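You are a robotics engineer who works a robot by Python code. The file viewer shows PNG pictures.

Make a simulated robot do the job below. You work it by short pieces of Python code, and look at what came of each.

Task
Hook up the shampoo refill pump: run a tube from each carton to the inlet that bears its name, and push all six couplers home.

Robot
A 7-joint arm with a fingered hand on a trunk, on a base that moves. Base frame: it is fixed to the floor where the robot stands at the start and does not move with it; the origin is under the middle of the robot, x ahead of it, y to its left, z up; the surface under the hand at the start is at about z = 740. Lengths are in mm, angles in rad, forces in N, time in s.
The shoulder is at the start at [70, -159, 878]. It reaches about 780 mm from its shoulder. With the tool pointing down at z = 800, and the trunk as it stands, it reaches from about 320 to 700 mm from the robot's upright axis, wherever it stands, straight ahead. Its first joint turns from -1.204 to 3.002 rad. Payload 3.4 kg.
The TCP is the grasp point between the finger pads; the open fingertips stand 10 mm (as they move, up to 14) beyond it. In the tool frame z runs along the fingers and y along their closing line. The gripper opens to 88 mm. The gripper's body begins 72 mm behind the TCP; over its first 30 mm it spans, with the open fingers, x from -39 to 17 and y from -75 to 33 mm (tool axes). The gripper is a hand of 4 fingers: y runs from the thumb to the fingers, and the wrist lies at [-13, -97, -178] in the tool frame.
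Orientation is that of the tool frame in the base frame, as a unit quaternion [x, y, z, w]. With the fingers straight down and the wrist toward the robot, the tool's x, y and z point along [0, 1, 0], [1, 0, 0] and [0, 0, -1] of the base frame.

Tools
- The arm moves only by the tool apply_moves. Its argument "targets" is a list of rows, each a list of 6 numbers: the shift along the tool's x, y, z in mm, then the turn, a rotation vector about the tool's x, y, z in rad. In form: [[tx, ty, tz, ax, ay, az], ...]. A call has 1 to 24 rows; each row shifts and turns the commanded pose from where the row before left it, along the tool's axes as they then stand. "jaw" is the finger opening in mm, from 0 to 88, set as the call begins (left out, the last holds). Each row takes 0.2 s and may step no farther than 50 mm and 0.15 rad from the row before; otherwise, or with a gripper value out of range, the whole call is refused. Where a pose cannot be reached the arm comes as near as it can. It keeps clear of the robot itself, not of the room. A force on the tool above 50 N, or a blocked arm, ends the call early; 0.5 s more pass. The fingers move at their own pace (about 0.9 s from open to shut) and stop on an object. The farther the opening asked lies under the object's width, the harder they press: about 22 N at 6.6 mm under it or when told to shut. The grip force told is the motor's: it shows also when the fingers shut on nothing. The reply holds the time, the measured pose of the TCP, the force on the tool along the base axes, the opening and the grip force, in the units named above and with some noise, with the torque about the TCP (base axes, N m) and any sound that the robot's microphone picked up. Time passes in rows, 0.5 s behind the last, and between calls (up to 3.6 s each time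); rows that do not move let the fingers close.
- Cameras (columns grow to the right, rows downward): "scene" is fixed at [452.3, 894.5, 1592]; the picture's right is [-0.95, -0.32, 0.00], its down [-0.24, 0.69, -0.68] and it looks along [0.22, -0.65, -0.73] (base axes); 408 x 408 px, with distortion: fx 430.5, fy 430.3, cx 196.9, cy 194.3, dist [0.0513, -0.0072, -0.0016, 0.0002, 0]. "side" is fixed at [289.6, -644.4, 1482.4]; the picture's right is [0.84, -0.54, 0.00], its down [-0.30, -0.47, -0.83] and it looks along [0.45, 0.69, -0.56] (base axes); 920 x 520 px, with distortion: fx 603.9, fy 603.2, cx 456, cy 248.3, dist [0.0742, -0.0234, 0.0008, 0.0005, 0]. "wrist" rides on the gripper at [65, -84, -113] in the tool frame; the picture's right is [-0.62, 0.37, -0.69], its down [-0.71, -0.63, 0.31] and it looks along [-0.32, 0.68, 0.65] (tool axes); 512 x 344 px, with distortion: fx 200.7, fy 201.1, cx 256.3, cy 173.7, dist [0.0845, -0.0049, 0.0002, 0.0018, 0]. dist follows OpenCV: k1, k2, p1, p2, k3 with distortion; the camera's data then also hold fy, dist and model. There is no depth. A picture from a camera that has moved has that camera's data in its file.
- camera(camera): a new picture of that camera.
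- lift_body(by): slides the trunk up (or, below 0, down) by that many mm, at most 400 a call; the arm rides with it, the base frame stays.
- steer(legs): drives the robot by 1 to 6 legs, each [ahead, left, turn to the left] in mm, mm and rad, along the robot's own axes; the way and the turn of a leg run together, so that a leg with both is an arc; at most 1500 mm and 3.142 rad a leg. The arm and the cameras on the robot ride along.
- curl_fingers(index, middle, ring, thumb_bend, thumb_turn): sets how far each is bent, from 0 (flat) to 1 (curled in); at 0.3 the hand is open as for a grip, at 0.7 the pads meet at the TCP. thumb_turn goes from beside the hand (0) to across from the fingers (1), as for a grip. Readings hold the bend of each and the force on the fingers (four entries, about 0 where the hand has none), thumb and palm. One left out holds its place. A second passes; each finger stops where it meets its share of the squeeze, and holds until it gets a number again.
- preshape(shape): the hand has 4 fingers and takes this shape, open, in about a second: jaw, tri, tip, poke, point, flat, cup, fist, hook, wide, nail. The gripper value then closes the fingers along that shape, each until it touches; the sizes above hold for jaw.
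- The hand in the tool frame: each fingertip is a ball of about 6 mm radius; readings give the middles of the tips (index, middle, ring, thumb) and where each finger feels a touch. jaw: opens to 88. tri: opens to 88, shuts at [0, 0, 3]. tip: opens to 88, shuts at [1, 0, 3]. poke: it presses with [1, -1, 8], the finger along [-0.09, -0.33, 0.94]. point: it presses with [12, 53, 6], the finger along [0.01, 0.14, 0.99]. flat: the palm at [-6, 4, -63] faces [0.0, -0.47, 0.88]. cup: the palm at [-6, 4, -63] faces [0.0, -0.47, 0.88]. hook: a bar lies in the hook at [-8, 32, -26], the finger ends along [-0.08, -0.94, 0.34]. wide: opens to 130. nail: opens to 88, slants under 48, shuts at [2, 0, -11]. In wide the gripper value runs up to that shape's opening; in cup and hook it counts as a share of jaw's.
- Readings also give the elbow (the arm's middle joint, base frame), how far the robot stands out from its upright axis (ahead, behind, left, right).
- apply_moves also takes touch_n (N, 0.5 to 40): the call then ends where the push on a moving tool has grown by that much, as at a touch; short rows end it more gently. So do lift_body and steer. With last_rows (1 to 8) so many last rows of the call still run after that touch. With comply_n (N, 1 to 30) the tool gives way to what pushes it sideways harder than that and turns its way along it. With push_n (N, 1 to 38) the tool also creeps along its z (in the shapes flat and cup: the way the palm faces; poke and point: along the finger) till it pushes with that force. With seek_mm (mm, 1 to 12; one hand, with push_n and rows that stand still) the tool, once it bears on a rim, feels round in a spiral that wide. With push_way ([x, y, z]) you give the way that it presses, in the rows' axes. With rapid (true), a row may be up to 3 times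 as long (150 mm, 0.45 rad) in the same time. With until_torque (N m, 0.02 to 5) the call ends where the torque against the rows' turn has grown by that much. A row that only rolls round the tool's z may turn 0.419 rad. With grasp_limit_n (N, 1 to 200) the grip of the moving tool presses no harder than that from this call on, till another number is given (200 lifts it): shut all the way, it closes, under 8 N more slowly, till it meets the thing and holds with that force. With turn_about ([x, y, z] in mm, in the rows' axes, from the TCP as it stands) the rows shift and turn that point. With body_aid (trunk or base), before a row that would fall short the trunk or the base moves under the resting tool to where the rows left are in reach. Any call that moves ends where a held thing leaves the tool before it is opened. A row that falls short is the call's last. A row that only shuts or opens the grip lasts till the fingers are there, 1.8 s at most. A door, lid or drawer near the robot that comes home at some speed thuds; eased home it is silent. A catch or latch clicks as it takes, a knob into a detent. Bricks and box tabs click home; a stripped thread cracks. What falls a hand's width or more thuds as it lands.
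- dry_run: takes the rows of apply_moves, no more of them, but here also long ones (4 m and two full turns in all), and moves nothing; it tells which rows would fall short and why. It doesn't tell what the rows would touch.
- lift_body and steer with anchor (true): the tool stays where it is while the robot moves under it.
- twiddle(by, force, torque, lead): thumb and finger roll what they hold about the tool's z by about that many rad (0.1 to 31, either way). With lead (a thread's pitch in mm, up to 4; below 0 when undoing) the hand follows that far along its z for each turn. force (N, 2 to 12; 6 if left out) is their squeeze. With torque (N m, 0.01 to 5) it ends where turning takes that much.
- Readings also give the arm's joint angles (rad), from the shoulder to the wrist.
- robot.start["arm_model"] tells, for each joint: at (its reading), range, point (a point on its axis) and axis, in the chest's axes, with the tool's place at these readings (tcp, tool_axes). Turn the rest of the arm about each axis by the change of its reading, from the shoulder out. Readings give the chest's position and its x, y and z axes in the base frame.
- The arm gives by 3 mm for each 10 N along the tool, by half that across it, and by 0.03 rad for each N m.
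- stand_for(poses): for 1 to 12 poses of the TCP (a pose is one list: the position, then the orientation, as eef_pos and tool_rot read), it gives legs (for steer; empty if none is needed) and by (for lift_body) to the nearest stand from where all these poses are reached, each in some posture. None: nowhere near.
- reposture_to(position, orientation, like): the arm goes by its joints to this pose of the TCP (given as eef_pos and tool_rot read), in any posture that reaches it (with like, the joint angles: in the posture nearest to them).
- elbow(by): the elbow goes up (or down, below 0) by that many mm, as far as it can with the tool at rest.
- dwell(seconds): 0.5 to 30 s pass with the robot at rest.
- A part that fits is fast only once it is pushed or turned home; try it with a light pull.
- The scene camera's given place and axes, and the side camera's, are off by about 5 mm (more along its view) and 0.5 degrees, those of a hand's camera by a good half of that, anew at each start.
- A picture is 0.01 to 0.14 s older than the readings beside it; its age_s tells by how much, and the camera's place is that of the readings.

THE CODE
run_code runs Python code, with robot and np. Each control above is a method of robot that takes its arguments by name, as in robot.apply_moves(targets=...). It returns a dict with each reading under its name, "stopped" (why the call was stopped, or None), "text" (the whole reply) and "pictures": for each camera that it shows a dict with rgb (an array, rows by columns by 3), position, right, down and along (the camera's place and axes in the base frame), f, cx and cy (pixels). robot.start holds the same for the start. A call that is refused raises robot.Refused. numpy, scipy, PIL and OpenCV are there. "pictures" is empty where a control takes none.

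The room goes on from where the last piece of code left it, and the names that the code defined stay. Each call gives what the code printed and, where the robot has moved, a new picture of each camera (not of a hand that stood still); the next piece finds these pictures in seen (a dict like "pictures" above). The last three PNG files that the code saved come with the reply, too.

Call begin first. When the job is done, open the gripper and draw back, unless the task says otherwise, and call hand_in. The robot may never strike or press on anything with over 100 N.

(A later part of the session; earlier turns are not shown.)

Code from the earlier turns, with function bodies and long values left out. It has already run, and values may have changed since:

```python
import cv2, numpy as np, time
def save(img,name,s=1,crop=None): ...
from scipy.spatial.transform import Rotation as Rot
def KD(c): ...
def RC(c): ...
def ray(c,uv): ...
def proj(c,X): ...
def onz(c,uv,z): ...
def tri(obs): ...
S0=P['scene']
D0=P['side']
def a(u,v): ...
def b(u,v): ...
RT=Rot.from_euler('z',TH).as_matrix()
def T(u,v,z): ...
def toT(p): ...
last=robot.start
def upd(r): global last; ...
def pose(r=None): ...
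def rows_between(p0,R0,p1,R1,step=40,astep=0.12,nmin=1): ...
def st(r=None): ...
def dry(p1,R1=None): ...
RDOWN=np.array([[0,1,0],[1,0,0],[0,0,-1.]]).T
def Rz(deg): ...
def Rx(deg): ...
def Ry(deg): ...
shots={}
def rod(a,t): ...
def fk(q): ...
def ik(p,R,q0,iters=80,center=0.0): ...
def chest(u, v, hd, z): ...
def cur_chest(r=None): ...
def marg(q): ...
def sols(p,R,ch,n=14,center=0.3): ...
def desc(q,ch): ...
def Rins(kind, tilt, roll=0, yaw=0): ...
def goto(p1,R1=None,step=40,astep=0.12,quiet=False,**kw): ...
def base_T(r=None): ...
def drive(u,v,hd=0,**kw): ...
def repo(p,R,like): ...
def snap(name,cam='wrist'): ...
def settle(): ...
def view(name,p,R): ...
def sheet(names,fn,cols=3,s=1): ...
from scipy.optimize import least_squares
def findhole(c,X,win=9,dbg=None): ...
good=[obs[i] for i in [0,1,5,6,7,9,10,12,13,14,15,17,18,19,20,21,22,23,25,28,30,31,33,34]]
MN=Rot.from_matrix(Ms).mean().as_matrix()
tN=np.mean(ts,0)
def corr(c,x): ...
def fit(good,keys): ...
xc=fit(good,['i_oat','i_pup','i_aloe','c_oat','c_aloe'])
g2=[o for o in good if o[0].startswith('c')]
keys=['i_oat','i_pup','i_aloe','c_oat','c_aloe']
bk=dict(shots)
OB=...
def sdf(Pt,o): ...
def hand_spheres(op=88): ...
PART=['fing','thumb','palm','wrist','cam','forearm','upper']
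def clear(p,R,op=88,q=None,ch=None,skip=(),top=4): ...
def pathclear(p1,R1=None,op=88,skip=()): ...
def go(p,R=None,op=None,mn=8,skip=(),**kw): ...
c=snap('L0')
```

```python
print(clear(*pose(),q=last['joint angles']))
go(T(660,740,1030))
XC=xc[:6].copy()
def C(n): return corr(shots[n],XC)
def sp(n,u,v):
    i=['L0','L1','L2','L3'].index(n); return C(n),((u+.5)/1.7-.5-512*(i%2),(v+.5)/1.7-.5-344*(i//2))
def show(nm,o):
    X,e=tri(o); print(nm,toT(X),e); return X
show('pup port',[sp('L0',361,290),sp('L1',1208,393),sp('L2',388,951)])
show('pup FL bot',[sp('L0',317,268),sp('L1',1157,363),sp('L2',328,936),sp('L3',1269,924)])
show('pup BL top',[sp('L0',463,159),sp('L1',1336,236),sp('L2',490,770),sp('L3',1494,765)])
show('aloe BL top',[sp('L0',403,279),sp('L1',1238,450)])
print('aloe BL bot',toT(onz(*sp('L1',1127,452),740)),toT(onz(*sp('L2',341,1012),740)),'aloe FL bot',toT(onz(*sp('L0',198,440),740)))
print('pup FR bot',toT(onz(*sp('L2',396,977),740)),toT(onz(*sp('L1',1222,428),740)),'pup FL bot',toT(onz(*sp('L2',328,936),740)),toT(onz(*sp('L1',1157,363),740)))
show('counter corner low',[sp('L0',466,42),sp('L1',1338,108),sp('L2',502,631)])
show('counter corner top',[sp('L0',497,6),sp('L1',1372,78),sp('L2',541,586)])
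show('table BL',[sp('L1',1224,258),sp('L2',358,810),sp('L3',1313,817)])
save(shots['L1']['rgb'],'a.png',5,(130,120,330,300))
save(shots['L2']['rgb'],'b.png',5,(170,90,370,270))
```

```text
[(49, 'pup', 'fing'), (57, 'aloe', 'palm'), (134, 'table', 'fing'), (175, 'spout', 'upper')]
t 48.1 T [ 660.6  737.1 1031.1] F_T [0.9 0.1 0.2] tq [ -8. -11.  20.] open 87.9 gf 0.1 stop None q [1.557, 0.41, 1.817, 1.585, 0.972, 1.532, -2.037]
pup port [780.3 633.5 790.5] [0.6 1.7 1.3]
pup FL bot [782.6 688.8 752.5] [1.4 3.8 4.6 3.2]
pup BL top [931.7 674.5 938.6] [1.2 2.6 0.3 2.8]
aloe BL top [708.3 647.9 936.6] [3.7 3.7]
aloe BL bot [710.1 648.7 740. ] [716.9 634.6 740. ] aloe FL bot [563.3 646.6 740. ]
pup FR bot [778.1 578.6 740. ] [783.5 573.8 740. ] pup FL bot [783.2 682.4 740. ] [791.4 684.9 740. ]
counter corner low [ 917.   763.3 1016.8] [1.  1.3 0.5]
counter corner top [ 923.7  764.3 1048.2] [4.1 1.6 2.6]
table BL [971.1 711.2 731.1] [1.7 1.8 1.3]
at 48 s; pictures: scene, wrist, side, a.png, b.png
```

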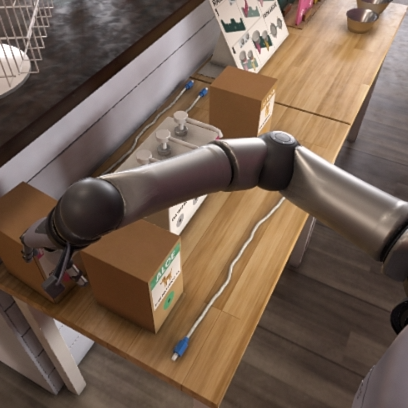

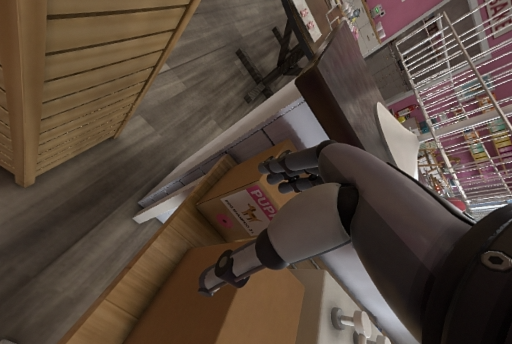

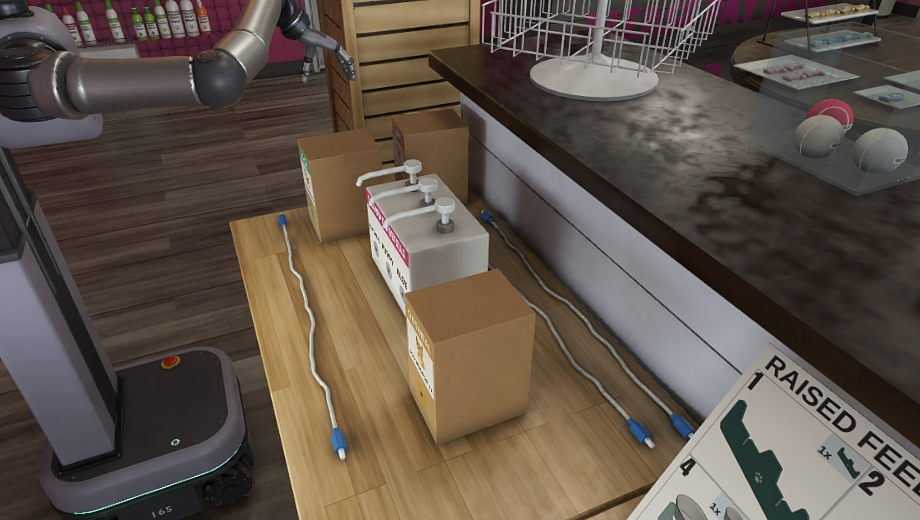

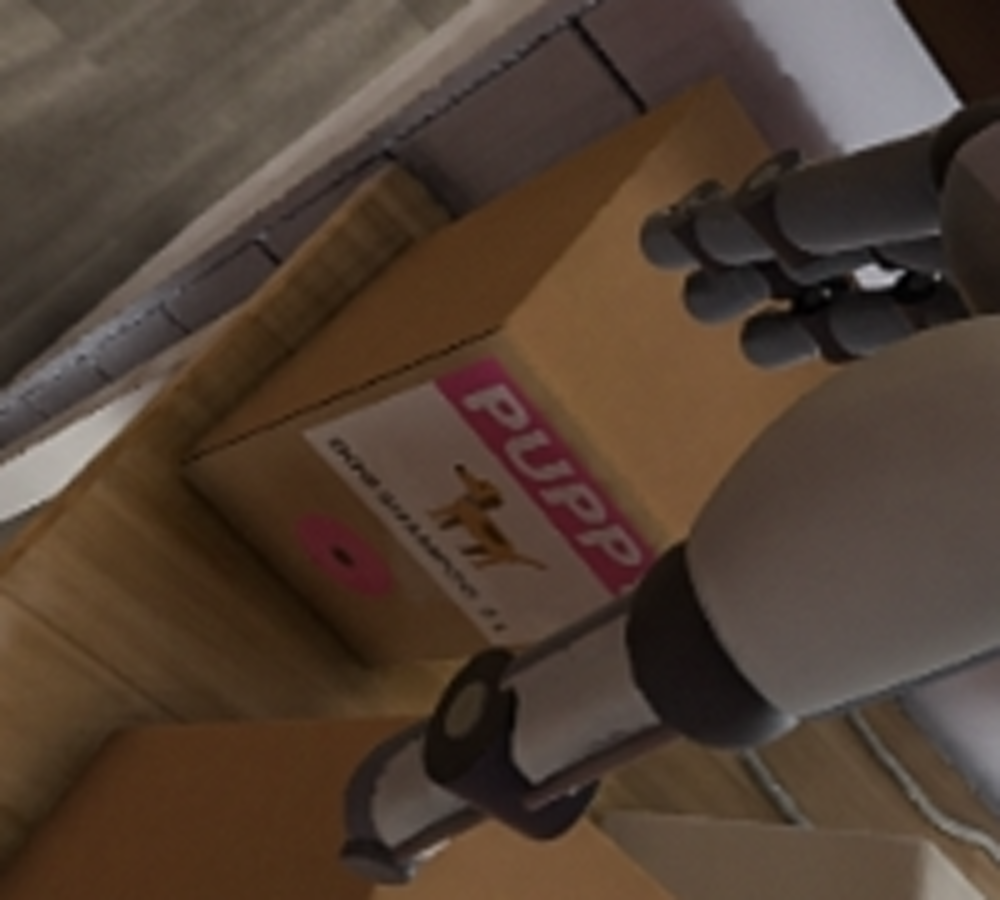

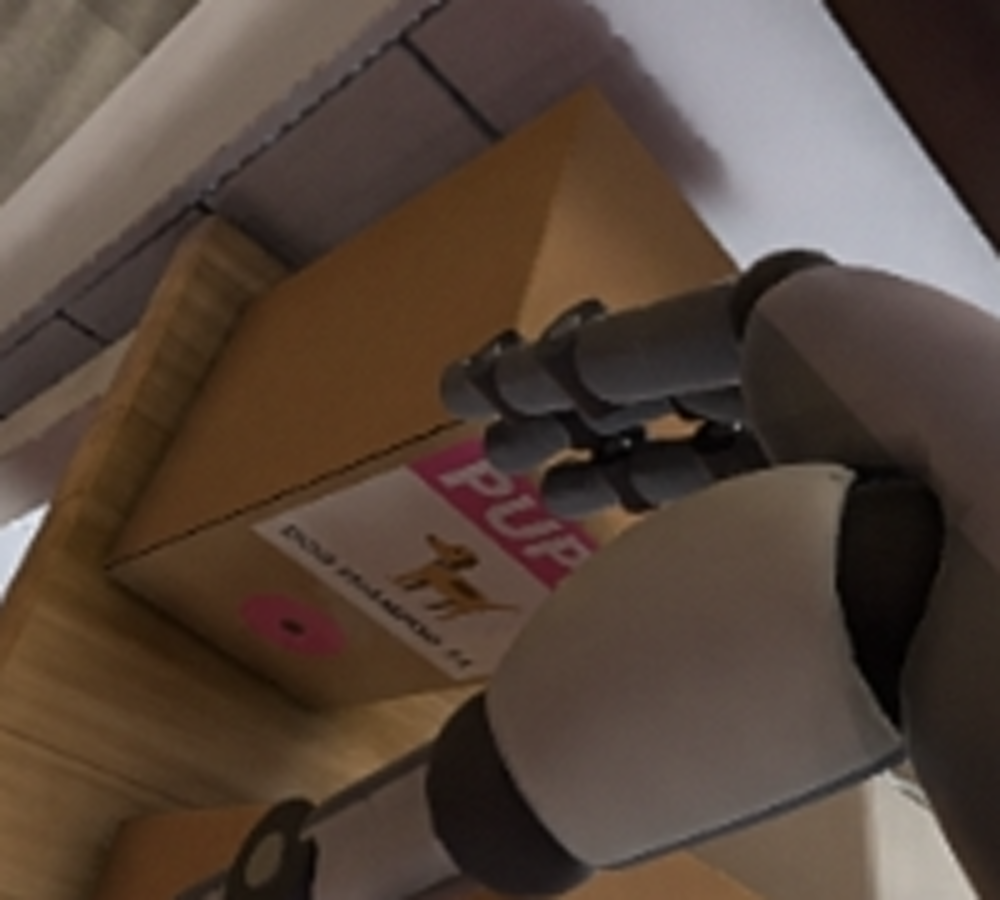

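```python
OB['counter']=[1127,0,210,1500,1012,1055,0]; OB['pup']=[855,626,74,56,740,941,-5]; OB['aloe']=[634,590,74,57,740,941,0]
OB['slat']=[970,1240,200,210,0,1800,0]
go(T(560,660,1040))
tiles=[]
for shp in ['jaw','tri','tip']:
    upd(robot.preshape(shape=shp))
    for j in (40,18):
        r=upd(robot.apply_moves(targets=[[0]*6]*3,jaw=j))
        print(shp,j,r['opening'],r['bend'],r['fingertips'])
        w=snap('h')['rgb'];s=snap('h2','side')['rgb'];sc=snap('h3','scene')['rgb']
        uv=proj(D0,pose()[0])[0].astype(int); uv2=proj(S0,pose()[0])[0].astype(int)
        t1=cv2.resize(np.ascontiguousarray(w[100:320,150:420]),(324,264),interpolation=cv2.INTER_CUBIC)
        t2=cv2.resize(cv2.getRectSubPix(np.ascontiguousarray(s),(81,66),(float(uv[0]-8),float(uv[1]-22))),(324,264),interpolation=cv2.INTER_CUBIC)
        t3=cv2.resize(cv2.getRectSubPix(np.ascontiguousarray(sc),(108,88),(float(uv2[0]+15),float(uv2[1]-10))),(324,264),interpolation=cv2.INTER_CUBIC)
        tiles.append(np.vstack([t1,t2,t3]))
save(np.hstack(tiles),'a.png')
```

```text
t 49.5 T [ 558.6  661.  1037. ] F_T [ 0.5  0.3 -0.2] tq [-3. 20.  0.] open 87.9 gf 0.0 stop None q [1.566, 0.792, 1.894, 2.126, 1.107, 1.658, -1.909]
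jaw 40 39.3 [0.51, 0.52, 0.51, 0.52, 1.0] [[4.9, 25.8, 3.8], [-9.4, 26.3, 3.1], [-22.8, 26.4, 0.1], [0.5, -25.7, 2.2]]
jaw 18 17.0 [0.62, 0.61, 0.62, 0.63, 1.0] [[5.0, 15.3, 3.2], [-9.2, 15.2, 3.1], [-23.6, 15.1, 0.3], [-0.1, -15.3, 1.6]]
tri 40 36.5 [0.51, 0.52, 0.95, 0.53, 1.0] [[7.2, 25.5, 3.9], [-6.8, 26.0, 3.3], [-20.9, -6.3, -45.7], [-0.1, -25.6, 2.4]]
tri 18 18.6 [0.63, 0.63, 0.95, 0.62, 1.0] [[7.2, 14.3, 2.9], [-6.9, 14.1, 3.2], [-20.8, -5.9, -46.2], [0.0, -14.4, 1.7]]
tip 40 39.2 [0.52, 0.93, 0.95, 0.53, 1.0] [[0.2, 25.7, 3.3], [-7.3, -2.6, -40.5], [-21.1, -5.1, -45.6], [0.1, -27.4, 3.4]]
tip 18 16.3 [0.62, 0.93, 0.95, 0.62, 1.0] [[-0.2, 14.6, 2.5], [-8.8, -2.5, -40.1], [-20.6, -5.8, -46.9], [-0.8, -15.1, 3.0]]
at 63 s; pictures: scene, wrist, side, a.png
```

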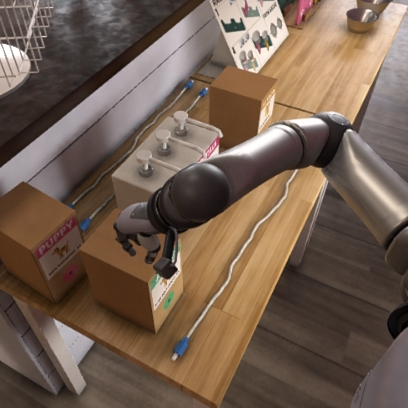

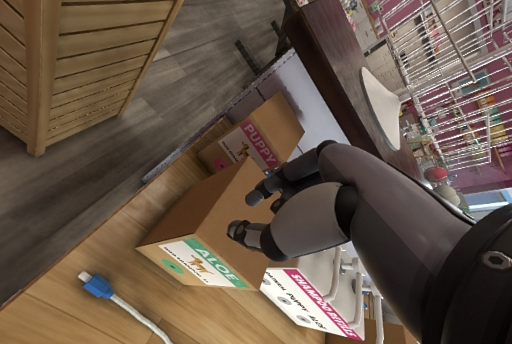

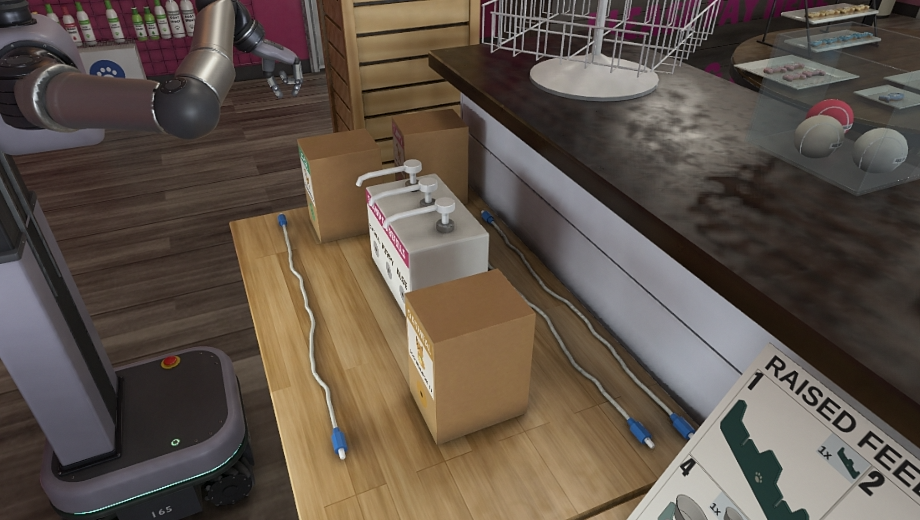

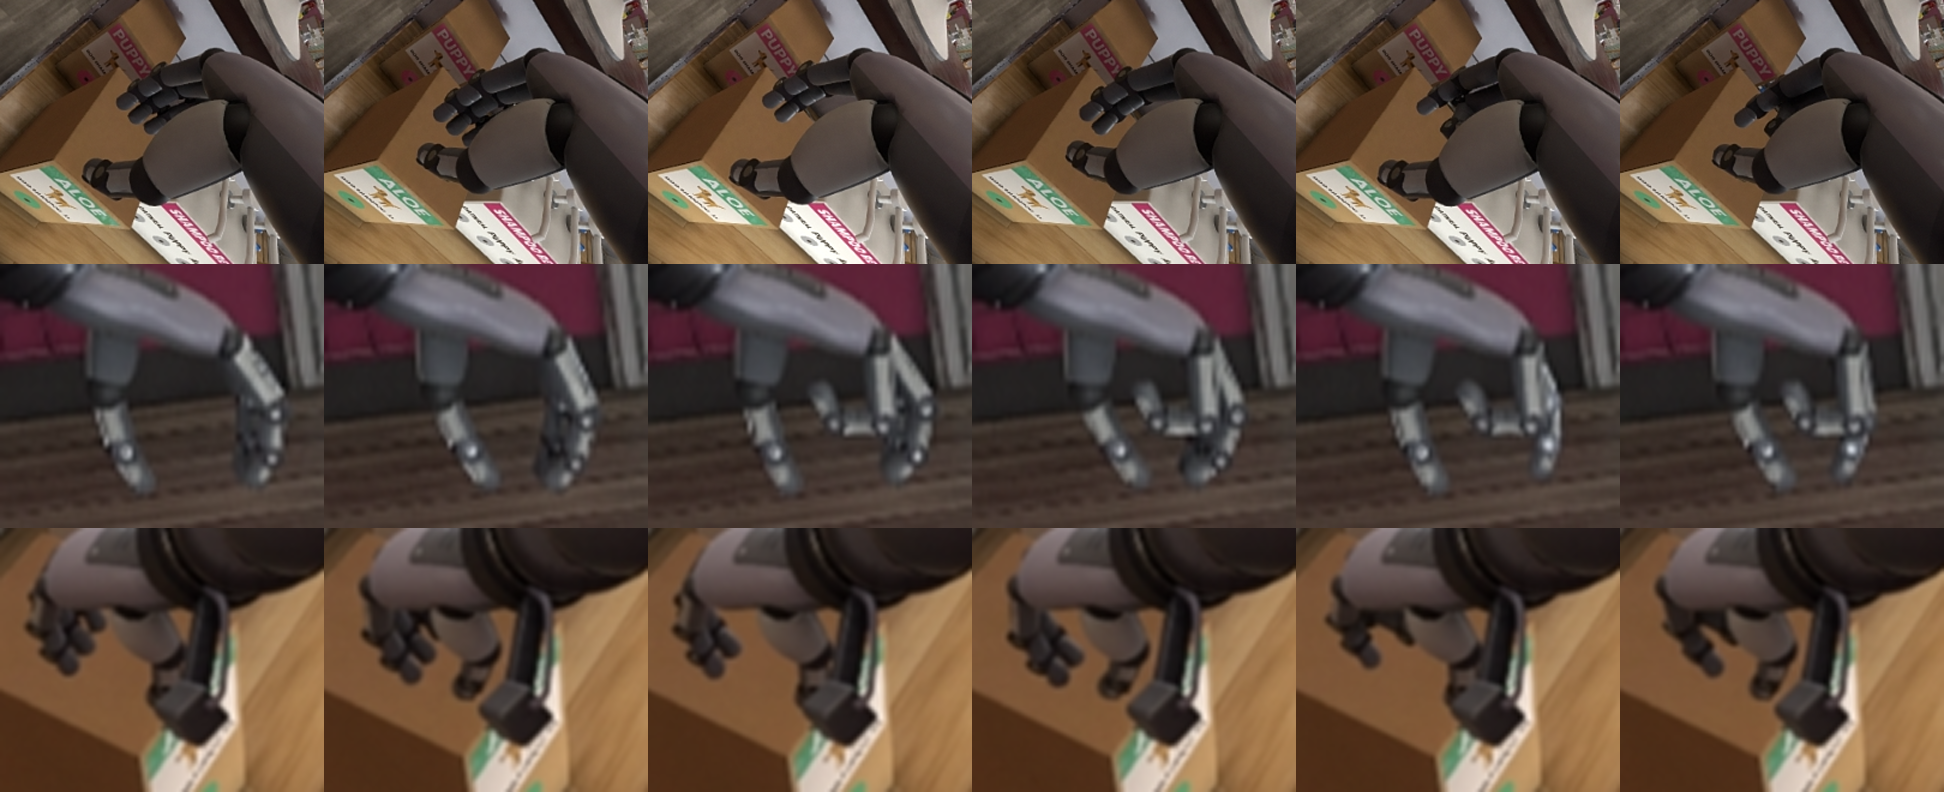

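```python
upd(robot.preshape(shape='tri')); upd(robot.apply_moves(targets=[[0]*6]*2,jaw=44))
go(T(470,660,1030))
drive(-10,740,0); 
go(T(470,660,830),RT@RDOWN);settle();snap('M0'); print(clear(*pose(),op=44,q=last['joint angles']))
go(T(480,620,800),RT@RDOWN);settle();snap('M1')
go(T(470,600,790),Rins(1,30,0,90));settle();snap('M2')
go(T(450,590,810),Rins(1,30,0,120));settle();snap('M3')
print(clear(*pose(),op=44,q=last['joint angles']))
sheet(['M0','M1','M2','M3'],'a.png',2,1.7)
```

```text
t 66.1 T [ 473.1  661.7 1028.5] F_T [-0.5  0.   0.4] tq [-28. -15. -10.] open 43.8 gf 0.1 stop None q [1.593, 0.876, 1.902, 2.452, 1.189, 1.756, -1.672]
base [-18.3 737.1  -0.1] None
t 69.5 T [467.  659.1 828.7] F_T [-0.3 -0.   0.3] tq [-18. -13.   0.] open 43.8 gf 0.0 stop None q [1.213, 0.853, 1.543, 2.053, 0.579, 1.243, -1.761]
[(42, 'aloe', 'fing'), (80, 'table', 'thumb'), (230, 'pump', 'fing'), (238, 'spout', 'fing')]
t 71.0 T [480.7 621.4 801.2] F_T [-0.7  0.1  1.2] tq [15. 33. 10.] open 43.8 gf 0.0 stop None q [1.166, 0.929, 1.531, 1.972, 0.552, 1.1, -1.813]
t 72.9 T [472.2 600.4 790.1] F_T [ 0.4 -0.6  0.4] tq [ 53. -12. -20.] open 43.8 gf 0.0 stop None q [1.044, 1.173, 1.55, 1.892, 0.782, 0.401, -1.848]
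t 75.6 T [449.2 590.2 810.5] F_T [ 0.6 -0.1 -0.8] tq [-30.  -5.   0.] open 43.8 gf 0.0 stop None q [2.005, 0.731, 0.241, 1.703, 0.733, -0.443, -1.611]
[(39, 'aloe', 'fing'), (50, 'table', 'fing'), (150, 'spout', 'wrist'), (170, 'pump', 'wrist')]
at 76 s; pictures: scene, wrist, side, a.png
```

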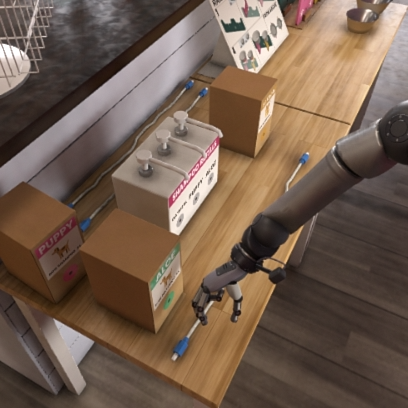

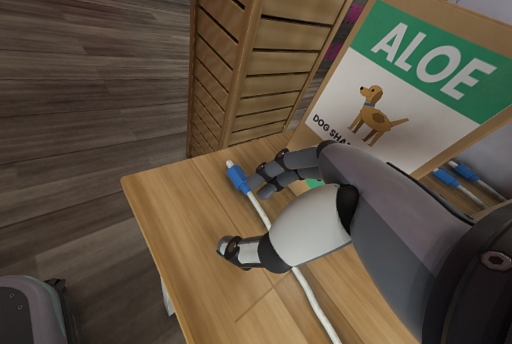

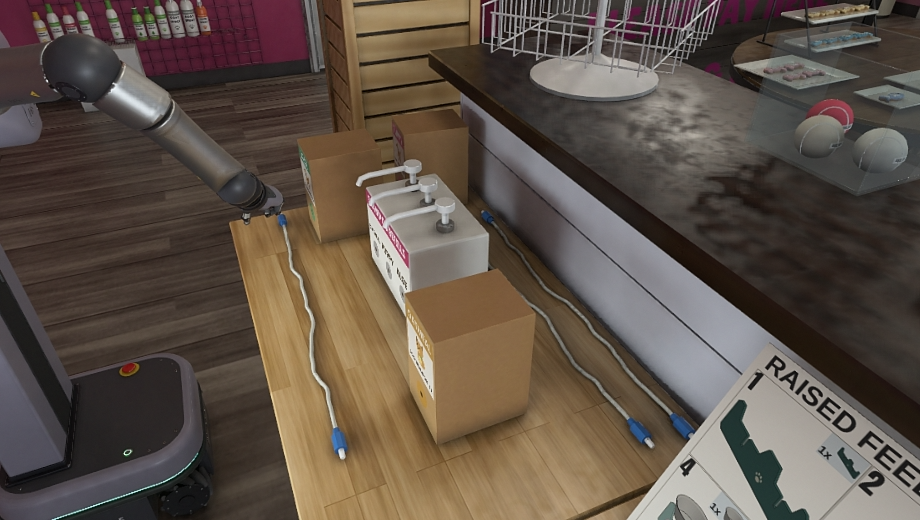

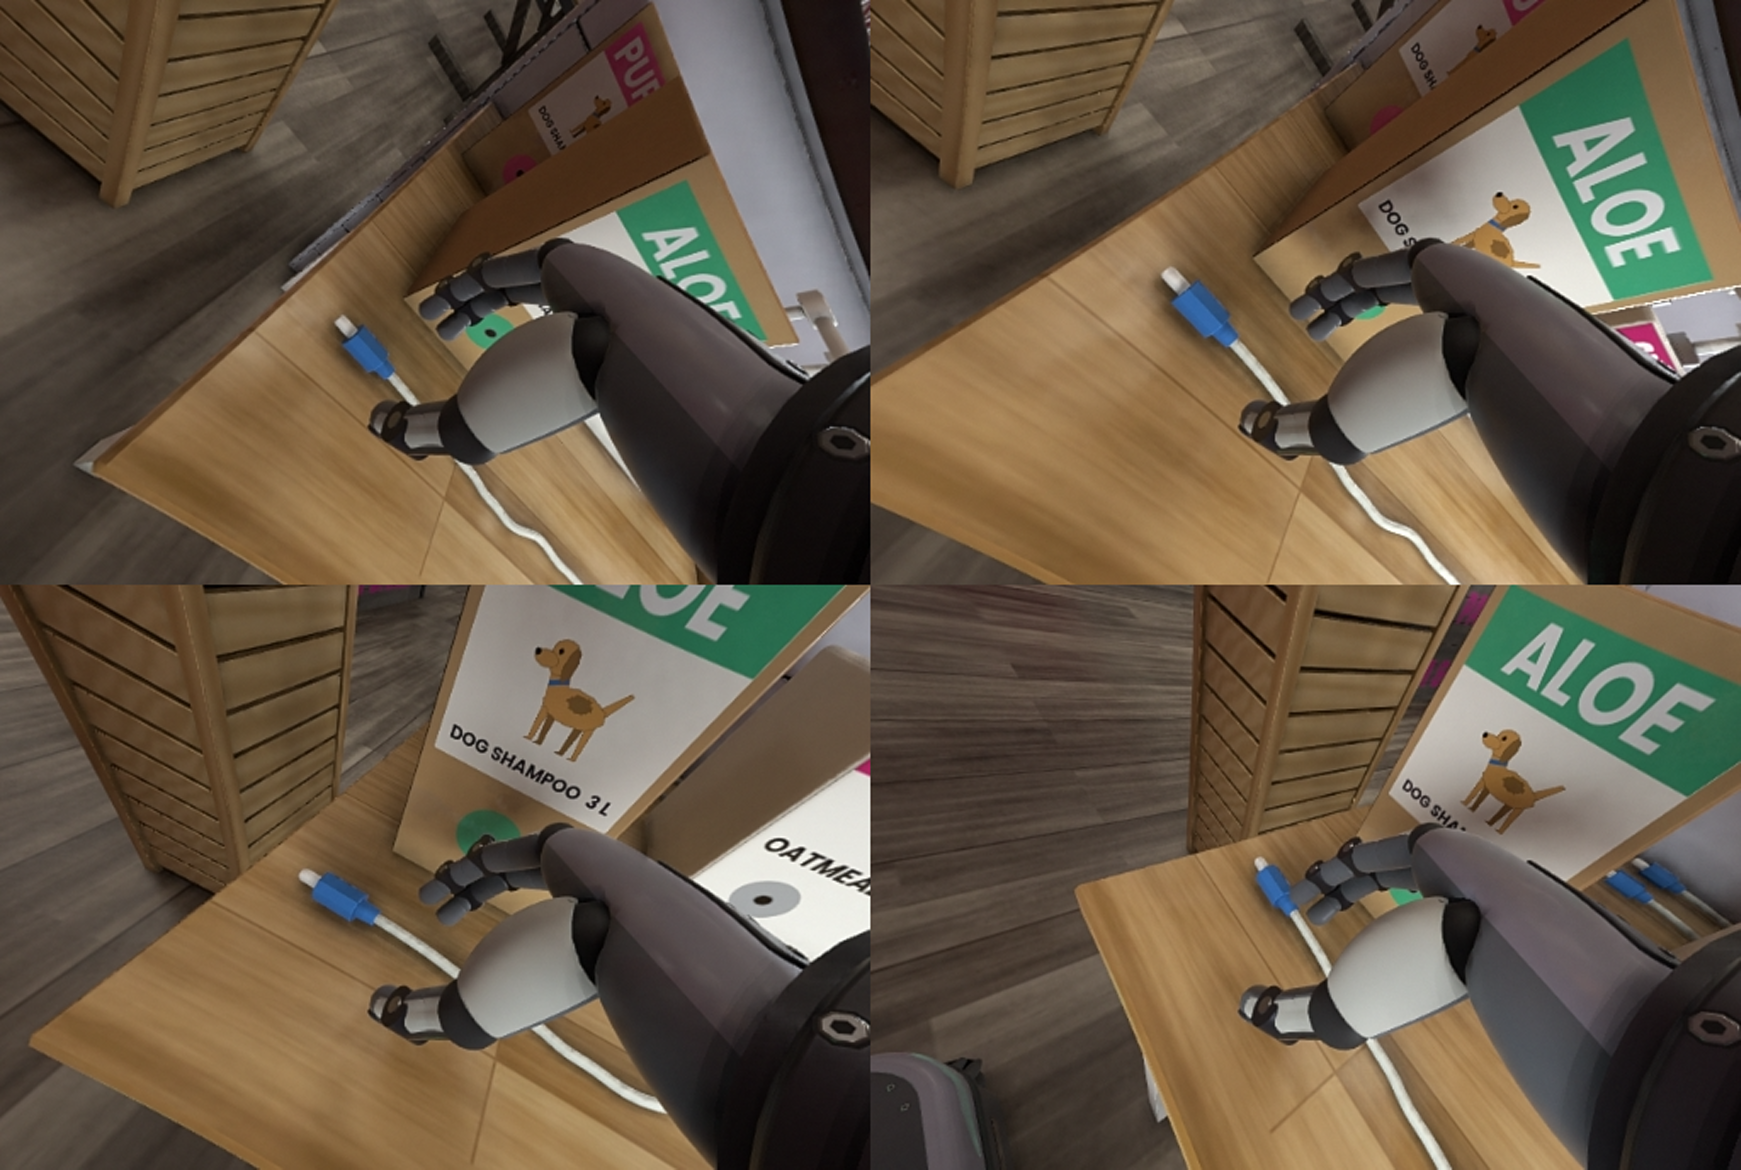

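```python
def zoom(c,X,half=32,s=8):
    uv=proj(c,X)[0]; x0,y0=int(round(uv[0]))-half,int(round(uv[1]))-half
    im=cv2.copyMakeBorder(np.ascontiguousarray(c['rgb']),400,400,400,400,cv2.BORDER_CONSTANT)[y0+400:y0+400+2*half,x0+400:x0+400+2*half]
    return cv2.resize(im,None,fx=s,fy=s,interpolation=cv2.INTER_LANCZOS4),(x0,y0,s)
tiles=[zoom(C(n),T(501,652,751))[0] for n in ['M0','M1','M2','M3']]+[zoom(C('c0'),T(465,0,751))[0],zoom(C('L0'),T(501,652,751))[0]]
save(np.vstack([np.hstack(tiles[:3]),np.hstack(tiles[3:])]),'a.png')
```

```text
at 76 s; pictures: a.png
```

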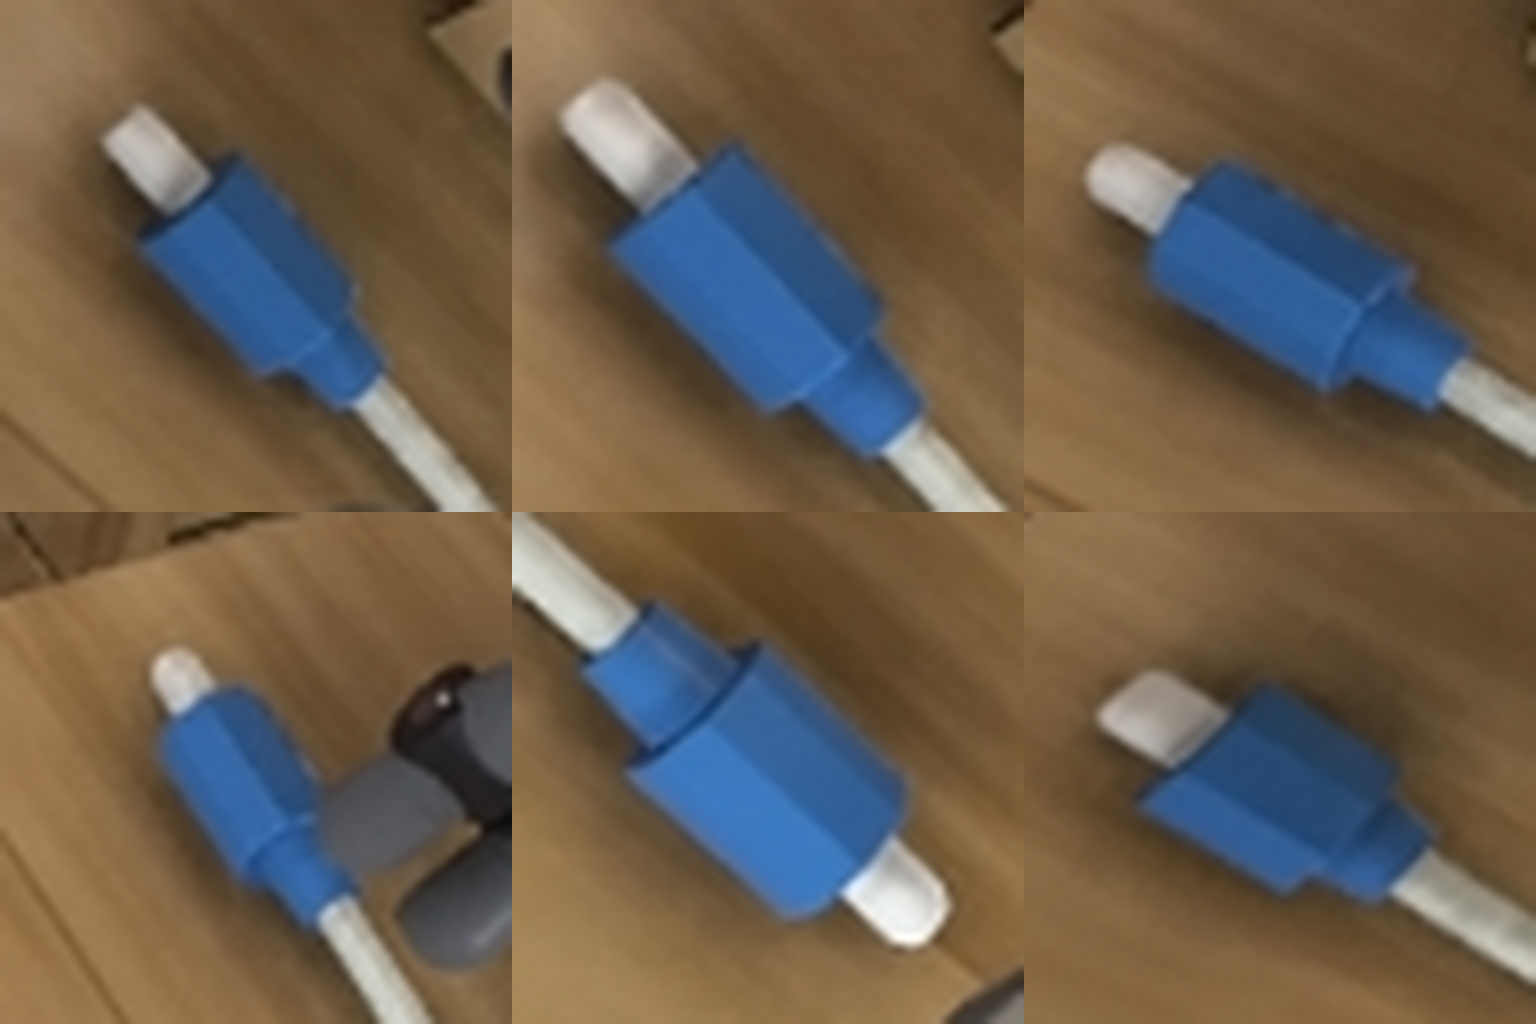

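```python
from scipy import ndimage
DIM=dict(R=11.5,Lb=28.,rn=4.6,Ln=16.,rc0=7.5,rc1=6.5,Lc=12.)
def frame(ax,roll=0):
    ax=ax/np.linalg.norm(ax); s=np.cross([0,0,1.],ax); s/=np.linalg.norm(s); up=np.cross(ax,s)
    return np.array([ax,s,up]).T@Rot.from_rotvec([roll,0,0]).as_matrix()
def ring(x,r,n): t=np.arange(n)*2*np.pi/n; return np.c_[np.full(n,x),r*np.cos(t),r*np.sin(t)]
def parts(D):   # origin: body centre; x toward nose
    h=D['Lb']/2
    return [np.vstack([ring(h,D['R'],6),ring(-h,D['R'],6)]),np.vstack([ring(-h,D['rc0'],24),ring(-h-D['Lc'],D['rc1'],24)]),
            np.vstack([ring(h,D['rn'],24),ring(h+D['Ln']-1,D['rn'],24),ring(h+D['Ln'],D['rn']-1,24)])]
def hulls(c,p,R,D):
    out=[]
    for Pm in parts(D):
        uv=proj(c,Pm@R.T+p); idx=cv2.convexHull(uv.astype(np.float32),returnPoints=False).ravel(); out.append(uv[idx])
    return out
def sd_poly(Pt,H):
    A=H;B=np.roll(H,-1,0);E=B-A;W=Pt[:,None]-A[None];t=np.clip((W*E).sum(2)/((E*E).sum(1)+1e-12),0,1)
    d=np.linalg.norm(W-t[...,None]*E,axis=2).min(1);cr=E[None,:,0]*W[...,1]-E[None,:,1]*W[...,0]
    ins=(cr>=0).all(1)|(cr<=0).all(1);return np.where(ins,-d,d)
def edgepts(c,p,R,D,rng_=3.0,mask=None):
    Hs=hulls(c,p,R,D);im=c['rgb'].astype(float);out=[]
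    blue=(im[...,2]-im[...,0])/(im.sum(2)+30)
    ts=np.arange(-rng_-1,rng_+1.01,.25)
    for k,H in enumerate(Hs):
        cen=H.mean(0);B=np.roll(H,-1,0);L=np.linalg.norm(B-H,axis=1);cum=np.r_[0,np.cumsum(L)]
        for s in np.arange(0,cum[-1],1.0):
            i=np.searchsorted(cum,s,'right')-1;e=(B[i]-H[i])/L[i];q=H[i]+e*(s-cum[i]);n=np.array([e[1],-e[0]])
            if n@(q-cen)<0:n=-n
            if any(sd_poly(q[None],Hs[j])[0]<1.0 for j in range(3) if j!=k): continue
            Q=q+ts[:,None]*n
            if Q.min()<1 or Q[:,0].max()>im.shape[1]-2 or Q[:,1].max()>im.shape[0]-2: continue
            if mask is not None and mask[int(round(q[1])),int(round(q[0]))]: continue
            col=np.array([ndimage.map_coordinates(im[...,j],[Q[:,1],Q[:,0]],order=1) for j in range(3)]).T
            f=(col[:,2]-col[:,0]) if k<2 else col[:,2]
            g=f[:-4]-f[4:]
            if k==2 and c.get('whitebg'): g=np.abs(g)
            j=g.argmax()
            if g[j]<(14 if k<2 else 10) or j==0 or j==len(g)-1: continue
            w=np.clip(g-g[j]*.5,0,None)*(np.abs(np.arange(len(g))-j)<=5);t=(w*ts[2:-2]).sum()/w.sum()
            out.append([*(q+t*n),k])
    return np.array(out).reshape(-1,3)
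def cres(c,E,p,R,D):
    Hs=hulls(c,p,R,D);r=np.zeros(len(E))
    for k in range(3):
        m=E[:,2]==k
        if m.any(): r[m]=sd_poly(E[m,:2],Hs[k])
    return r
def fitc(cs,p,R,D=DIM,dims=False,prior=None,masks=None,rngs=(5,3,2,1.5)):
    D=dict(D);ks=list(D) if dims else []
    for rg in rngs:
        Es=[edgepts(c,p,R,D,rg,None if masks is None else masks[i]) for i,c in enumerate(cs)]
        def un(x): return p+x[:3],R@Rot.from_rotvec(x[3:6]/30).as_matrix(),{**D,**{k:D[k]+x[6+i] for i,k in enumerate(ks)}}
        def res(x):
            pp,RR,DD=un(x); o=[cres(c,E,pp,RR,DD) for c,E in zip(cs,Es)]+[x*0.05]
            if prior: o.append(np.array(prior(pp,RR),float))
            return np.concatenate(o)
        s=least_squares(res,np.zeros(6+len(ks)),loss='soft_l1',f_scale=0.3,diff_step=None,jac=lambda x:np.array([(res(x+0.03*e)-res(x-0.03*e))/0.06 for e in np.eye(len(x))]).T,max_nfev=15)
        p,R,D=un(s.x)
    n=sum(len(E) for E in Es)
    return p,R,D,Es,(n,round(float(np.median(np.abs(s.fun[:n]))),2))
def overlay(c,p,R,D=DIM,E=None,half=32,s=8,X=None,marks=()):
    im,(x0,y0,s)=zoom(c,p if X is None else X,half,s);im=im.copy()
    f=lambda uv:np.round((np.array(uv)-[x0,y0]+.5)*s-.5).astype(np.int32)
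    for H in hulls(c,p,R,D): cv2.polylines(im,[f(H)],True,(255,0,0),1)
    if E is not None:
        for e in E: cv2.circle(im,tuple(map(int,f(e[:2]))),1,(0,255,0),-1)
    for m in marks: cv2.drawMarker(im,tuple(map(int,f(proj(c,m)[0]))),(255,255,0),0,10,1)
    return im
def dirT(yaw,pitch=0): return RT@Rz(yaw)@Ry(-pitch)@np.array([1.,0,0])
def cinfo(p,R):
    ax=toT(R[:,0]); roll=np.degrees(np.arctan2(R[2,1],R[2,2]))
    return 'centre %s yaw %.1f pitch %.1f roll %.0f tip %s'%(toT(p),np.degrees(np.arctan2(ax[1],ax[0])),np.degrees(np.arcsin(ax[2])),(roll+30)%60-30,toT(p+R[:,0]*(DIM['Lb']/2+DIM['Ln'])))
cs=[C(n) for n in ['M0','M1','M2','M3']]
p,R,D,Es,q=fitc(cs,T(501,652,751),frame(dirT(90)),dims=True,rngs=(6,4,3,2,1.5))
print(cinfo(p,R),{k:round(v,2) for k,v in D.items()},q)
save(np.hstack([overlay(c,p,R,D,E,s=7) for c,E in zip(cs,Es)]),'a.png')
```

```text
centre [499.9 651.9 749.2] yaw 84.1 pitch -4.3 roll -18 tip [503.  681.6 746.9] {'R': np.float64(9.38), 'Lb': np.float64(26.0), 'rn': np.float64(4.0), 'Ln': np.float64(14.18), 'rc0': np.float64(5.89), 'rc1': np.float64(4.58), 'Lc': np.float64(11.18)} (457, 0.32)
at 76 s; pictures: a.png
```

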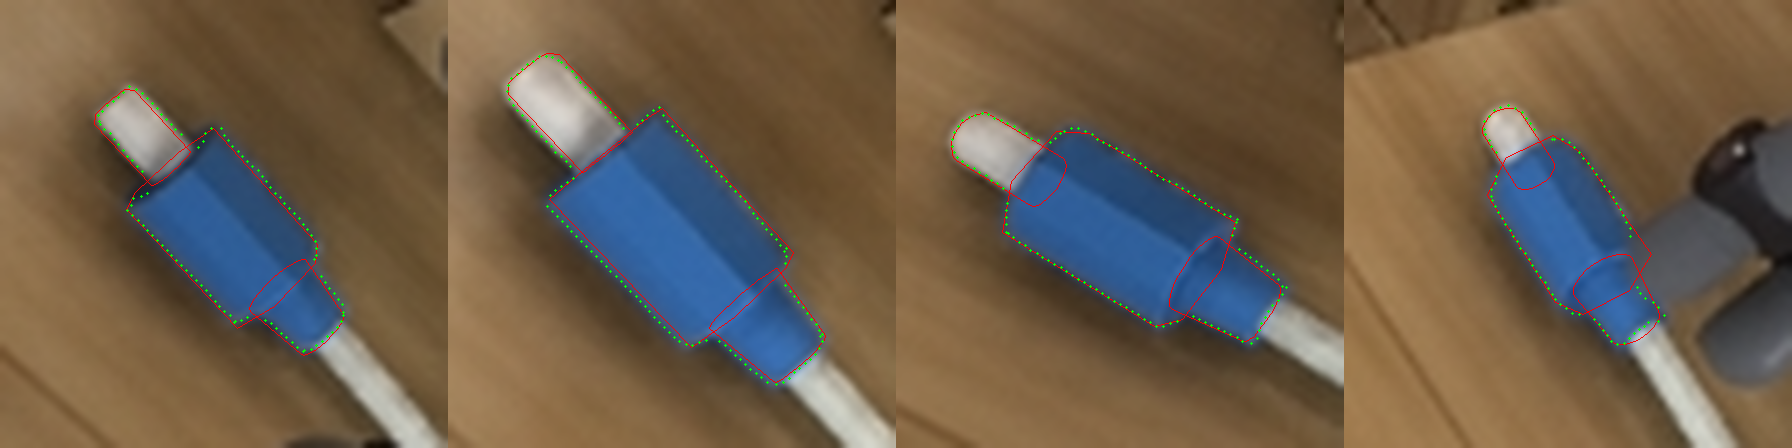

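```python
DIM.update(R=9.5,Lb=26.,rn=4.0,Ln=14.,rc0=6.,rc1=4.8,Lc=11.)
# hand mask in the wrist picture (generous)
HM=np.zeros((344,512),np.uint8)
cv2.fillPoly(HM,[np.array([[190,300],[190,265],[208,230],[236,180],[255,150],[325,132],[420,175],[470,210],[512,195],[512,344],[405,344],[375,300],[345,255],[300,275],[250,292]],np.int32)],1)
def rect(c,O,e1,e2,n1,n2,res=0.7):
    g=np.mgrid[0:n2,0:n1]; X=O+g[1].reshape(-1,1)*res*e1+g[0].reshape(-1,1)*res*e2
    Y=(X-c['position'])@RC(c).T; uv=proj(c,X).astype(np.float32)
    ok=(Y[:,2]>10)&(np.hypot(Y[:,0],Y[:,1])<1.6*Y[:,2])
    uv[~ok]=-100; m=uv.reshape(n2,n1,2)
    im=cv2.remap(np.ascontiguousarray(c['rgb']),m[...,0],m[...,1],cv2.INTER_CUBIC)
    H,W=c['rgb'].shape[:2]
    vm=(1-HM) if W==512 else np.ones((H,W),np.uint8)
    v=cv2.remap(vm,m[...,0],m[...,1],cv2.INTER_NEAREST)
    return im,v,m
U_,V_,Z_=RT[:,0],RT[:,1],np.array([0,0,1.])
planes={'pump':(T(645.5,436,905),-V_,-Z_,340,220),'aloe':(T(560.5,646,935),-V_,-Z_,160,260),'oat':(T(593.5,58,935),-V_,-Z_,160,260)}
vis={'pump':['hi2','pump1','c1','c2','c3','c4','c5','c6','M2'],'aloe':['M0','M1','M2','M3','L0'],'oat':['c0','c2']}
tracks=[]
for pn,pl in planes.items():
    Rs={n:rect(C(n),*pl) for n in vis[pn]}
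    G={n:cv2.GaussianBlur(cv2.cvtColor(Rs[n][0],cv2.COLOR_RGB2GRAY),(0,0),1.2) for n in Rs}
    Vv={n:cv2.erode(Rs[n][1],np.ones((33,33),np.uint8),borderValue=0) for n in Rs}
    used=np.zeros_like(Rs[vis[pn][0]][1])
    for ref in sorted(Rs,key=lambda n:-cv2.Laplacian(G[n],cv2.CV_32F)[Vv[n]>0].var() if Vv[n].any() else 0):
        f=cv2.goodFeaturesToTrack(G[ref],40,0.1,14,mask=Vv[ref]*(1-used),blockSize=9)
        if f is None: continue
        for x,y in f.reshape(-1,2).astype(int):
            tp=G[ref][y-10:y+11,x-10:x+11]
            if tp.std()<12: continue
            cv2.circle(used,(int(x),int(y)),14,1,-1); tr=[]
            for n in Rs:
                if not Vv[n][y,x]: continue
                m=cv2.matchTemplate(G[n][y-16:y+17,x-16:x+17],tp,cv2.TM_CCOEFF_NORMED); j,i=np.unravel_index(m.argmax(),m.shape)
                if m.max()<0.88 or not(0<i<12 and 0<j<12): continue
                dx=.5*(m[j,i-1]-m[j,i+1])/(m[j,i-1]-2*m[j,i]+m[j,i+1]);dy=.5*(m[j-1,i]-m[j+1,i])/(m[j-1,i]-2*m[j,i]+m[j+1,i])
                tr.append((n,proj(C(n),pl[0]+(x+i-6+dx)*.7*pl[1]+(y+j-6+dy)*.7*pl[2])[0]))
            if len(tr)>=2: tracks.append((pn,pl[0]+x*.7*pl[1]+y*.7*pl[2],tr))
print(len(tracks),sum(len(t[2]) for t in tracks))
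def viaTCP(c):
    d=dict(c); d['position']=c['tp']+c['tR']@tN; d['right'],d['down'],d['along']=MN@c['tR'].T; return d
names=sorted({n for t in tracks for n,_ in t[2]})
# per-plane homographic BA: unknown mount (6), per-view pose error (6, prior), plane (offset,yaw); points eliminated by averaging
def BA(src,sp_=0.7,sr_=0.002):
    base={n:src(shots[n]) for n in names}; pns=list(planes)
    O=[(ti,n,uv) for ti,t in enumerate(tracks) for n,uv in t[2]]
    ti=np.array([o[0] for o in O]);ni=np.array([names.index(o[1]) for o in O]);pi=np.array([pns.index(tracks[o[0]][0]) for o in O])
    dc=np.array([RC(base[n])@ray(base[n],uv)[1] for _,n,uv in O])
    def res(x,full=False):
        cams=[corr(corr(base[n],x[:6]),x[12+6*i:18+6*i]) for i,n in enumerate(names)]
        Rr=np.array([RC(c) for c in cams])[ni];Pp=np.array([c['position'] for c in cams])[ni]
        d=np.einsum('nij,ni->nj',Rr,dc)
        N=np.array([RT@Rz(x[7+2*k])[:,0] for k in range(3)]);P0=np.array([planes[p_][0]+planes[p_][1]*.35*planes[p_][3]+U_*x[6+2*k] for k,p_ in enumerate(pns)])
        t=((P0[pi]-Pp)*N[pi]).sum(1)/(d*N[pi]).sum(1);X=Pp+d*t[:,None]
        w=1/t**2;Xm=np.array([np.bincount(ti,X[:,k]*w) for k in range(3)]).T/np.bincount(ti,w)[:,None]
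        Y=np.einsum('nij,nj->ni',Rr,Xm[ti]-Pp);r=(Y[:,:2]/Y[:,2:]-dc[:,:2]/dc[:,2:])*200
        pe=x[12:].reshape(-1,6)
        if full: return r,pe
        return np.r_[r.ravel()/0.25,x[:3]/3,x[3:6]/.006,(pe[:,:3]/sp_).ravel(),(pe[:,3:]/sr_).ravel(),x[6:12]/5]
    s=least_squares(res,np.zeros(12+6*len(names)),loss='soft_l1',x_scale='jac')
    r,pe=res(s.x,True);sd=np.sqrt(np.diag(np.linalg.inv(s.jac.T@s.jac)))
    print('cost %.1f'%s.cost,'mount',s.x[:3],sd[:3],np.degrees(s.x[3:6]).round(2).tolist(),'planes',s.x[6:12],'med',np.median(np.abs(r)).round(3),'pose err rms',pe[:,:3].std().round(2),np.degrees(pe[:,3:].std()).round(3))
    return s.x
for sp_,sr_ in ((0.1,0.0002),(0.7,0.002)):
    xa=BA(lambda c:c,sp_,sr_); xb=BA(viaTCP,sp_,sr_)
```

```text
50 180
cost 64.4 mount [-1.4  0.6  2.1] [0.4 0.4 0.3] [-0.04, -0.18, 0.28] planes [ 0.7  0.2 -0.6 -0.1 -7.2  0.7] med 0.041 pose err rms 0.27 0.003
Traceback (most recent call last):
  File "code22", line 65, in <module>
    xa=BA(lambda c:c,sp_,sr_); xb=BA(viaTCP,sp_,sr_)
                                  ~~^^^^^^^^^^^^^^^^
  File "code22", line 45, in BA
    base={n:src(shots[n]) for n in names}; pns=list(planes)
            ~~~^^^^^^^^^^
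  File "code22", line 41, in viaTCP
    d=dict(c); d['position']=c['tp']+c['tR']@tN; d['right'],d['down'],d['along']=MN@c['tR'].T; return d
                             ~^^^^^^
KeyError: 'tp'
at 76 s; pictures: none, as the robot has not moved
```

```python
tracks_all=tracks
tracks=[(a_,b_,[o for o in tr if 'tp' in shots[o[0]]]) for a_,b_,tr in tracks_all]; tracks=[t for t in tracks if len(t[2])>=2]
names=sorted({n for t in tracks for n,_ in t[2]})
for sp_,sr_ in ((0.05,0.0001),(0.7,0.002)):
    xa=BA(lambda c:c,sp_,sr_); xb=BA(viaTCP,sp_,sr_)
for n in names:
    c=shots[n];M=RC(c)@c['tR']; print(n,c['tR'].T@(c['position']-c['tp']),np.degrees(Rot.from_matrix(M@MN.T).as_rotvec()).round(2).tolist())
```

```text
cost 63.8 mount [-1.6  0.5  2.4] [0.3 0.3 0.2] [0.01, -0.22, 0.26] planes [ 1.1  0.1 -0.7 -0.1 -7.   0.7] med 0.061 pose err rms 0.18 0.001
cost 85.7 mount [-1.1 -0.3  1.4] [0.3 0.3 0.2] [-0.04, -0.03, 0.29] planes [ 0.7  0.2  1.9  0.2 -3.2  0.4] med 0.085 pose err rms 0.17 0.002
cost 17.5 mount [-0.8  0.5  2. ] [1.2 1.  0.9] [-0.04, -0.17, 0.3] planes [ 0.7  0.2 -0.1 -0.1 -4.7  0.5] med 0.025 pose err rms 0.19 0.023
cost 18.6 mount [-0.4 -0.3  1.3] [1.2 1.  0.9] [-0.01, -0.05, 0.28] planes [ 0.6  0.1  1.4  0.  -1.5  0.2] med 0.023 pose err rms 0.25 0.027
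L0 [  64.3  -86.1 -114. ] [0.11, 0.17, -0.0]
M0 [  65.3  -85.1 -113.2] [0.06, -0.09, 0.01]
M1 [  64.3  -85.6 -113.1] [0.08, -0.07, -0.13]
M2 [  64.2  -84.6 -113.3] [-0.06, -0.02, 0.11]
M3 [  64.7  -86.  -112.5] [-0.05, -0.25, 0.05]
c0 [  65.2  -84.2 -114.8] [-0.09, 0.11, 0.04]
c1 [  64.3  -83.7 -114. ] [0.02, 0.05, -0.06]
c2 [  64.2  -84.9 -113.3] [0.02, 0.05, -0.01]
c3 [  65.9  -86.  -113.6] [-0.03, -0.18, 0.1]
c4 [  64.9  -83.8 -113.8] [0.12, -0.02, 0.05]
c5 [  64.7  -85.3 -112.4] [0.01, 0.02, -0.02]
c6 [  64.2  -83.2 -114.3] [-0.06, -0.04, -0.1]
at 76 s; pictures: none, as the robot has not moved
```

```python
XC=np.r_[-1,0.4,2.0,np.radians([-0.02,-0.17,0.28])]
def flat(p,R): return [R[2,0]*100,R[2,1]*30]
cs=[C(n) for n in ['M0','M1','M2','M3']]
p,R,D,Es,q=fitc(cs,T(500,652,749),frame(dirT(85)),dims=True,prior=flat)
print(cinfo(p,R),{k:round(float(v),2) for k,v in D.items()},q)
DIM.update({k:float(v) for k,v in D.items()})
cp,cR=p,R
for n,k,uv in good:
    if n in('c5','c6','pump1') : print(n,k,toT(ray(C(n),uv)[0]+ray(C(n),uv)[1]*((646.2-toT(ray(C(n),uv)[0])[0])/toT(ray(C(n),uv)[1])[0])))
def yawof(R): ax=toT(R[:,0]); return np.degrees(np.arctan2(ax[1],ax[0]))
upd(robot.preshape(shape='tip')); upd(robot.apply_moves(targets=[[0]*6]*3,jaw=38))
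Rg=Rins(1,35,0,yawof(cR))
pg=cp-cR[:,0]*2-Rg@np.array([0,0,3.])
print(toT(pg),clear(pg,Rg,38))
go(pg+[0,0,45],Rg); settle(); snap('g0')
go(pg+[0,0,24],Rg); settle(); c=snap('g1')
p,R,D,Es,q=fitc([C('g0'),C('g1')],cp,cR,prior=flat,masks=[HM*0,HM*0]); print(cinfo(p,R),q)
tips=[pose()[0]+pose()[1]@np.array(t) for t in last['fingertips']]
save(overlay(C('g1'),p,R,E=Es[1],half=60,s=8,marks=tips),'a.png'); print(last['fingertips'])
```

```text
centre [499.5 653.9 748.4] yaw 86.3 pitch -0.4 roll -4 tip [501.2 680.9 748.2] {'R': 10.27, 'Lb': 24.97, 'rn': 3.95, 'Ln': 14.21, 'rc0': 5.79, 'rc1': 4.82, 'Lc': 11.83} (461, 0.43)
pump1 i_oat [646.2 397.4 787.5]
pump1 i_pup [646.2 316.8 787.6]
pump1 c_oat [ 646.2 -131.1  727.4]
c5 i_oat [646.2 398.  789. ]
c5 i_pup [646.2 317.7 789. ]
c6 i_oat [646.2 397.2 790.3]
c6 i_pup [646.2 317.1 790.4]
[499.2 650.2 750.9] [(-11, 'table', 'fing'), (11, 'aloe', 'fing'), (179, 'pump', 'fing'), (202, 'spout', 'wrist')]
t 80.4 T [499.3 648.5 795.9] F_T [ 0.  -0.8  0.1] tq [23. 44.  0.] open 38.1 gf 0.1 stop None q [1.173, 1.014, 1.401, 1.82, 0.538, 0.396, -1.435]
t 81.5 T [497.1 650.6 774.9] F_T [ 0.4  0.6 -1. ] tq [-26.  36.   0.] open 38.1 gf 0.0 stop None q [1.108, 0.981, 1.421, 1.772, 0.463, 0.365, -1.386]
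centre [504.4 656.  741.5] yaw 87.6 pitch 0.0 roll -3 tip [505.5 682.6 741.6] (188, 0.26)
[[-0.6, 25.1, 2.8], [-7.7, -2.9, -40.5], [-19.9, -5.8, -46.0], [0.1, -25.8, 2.5]]
at 82 s; pictures: scene, wrist, side, a.png
```

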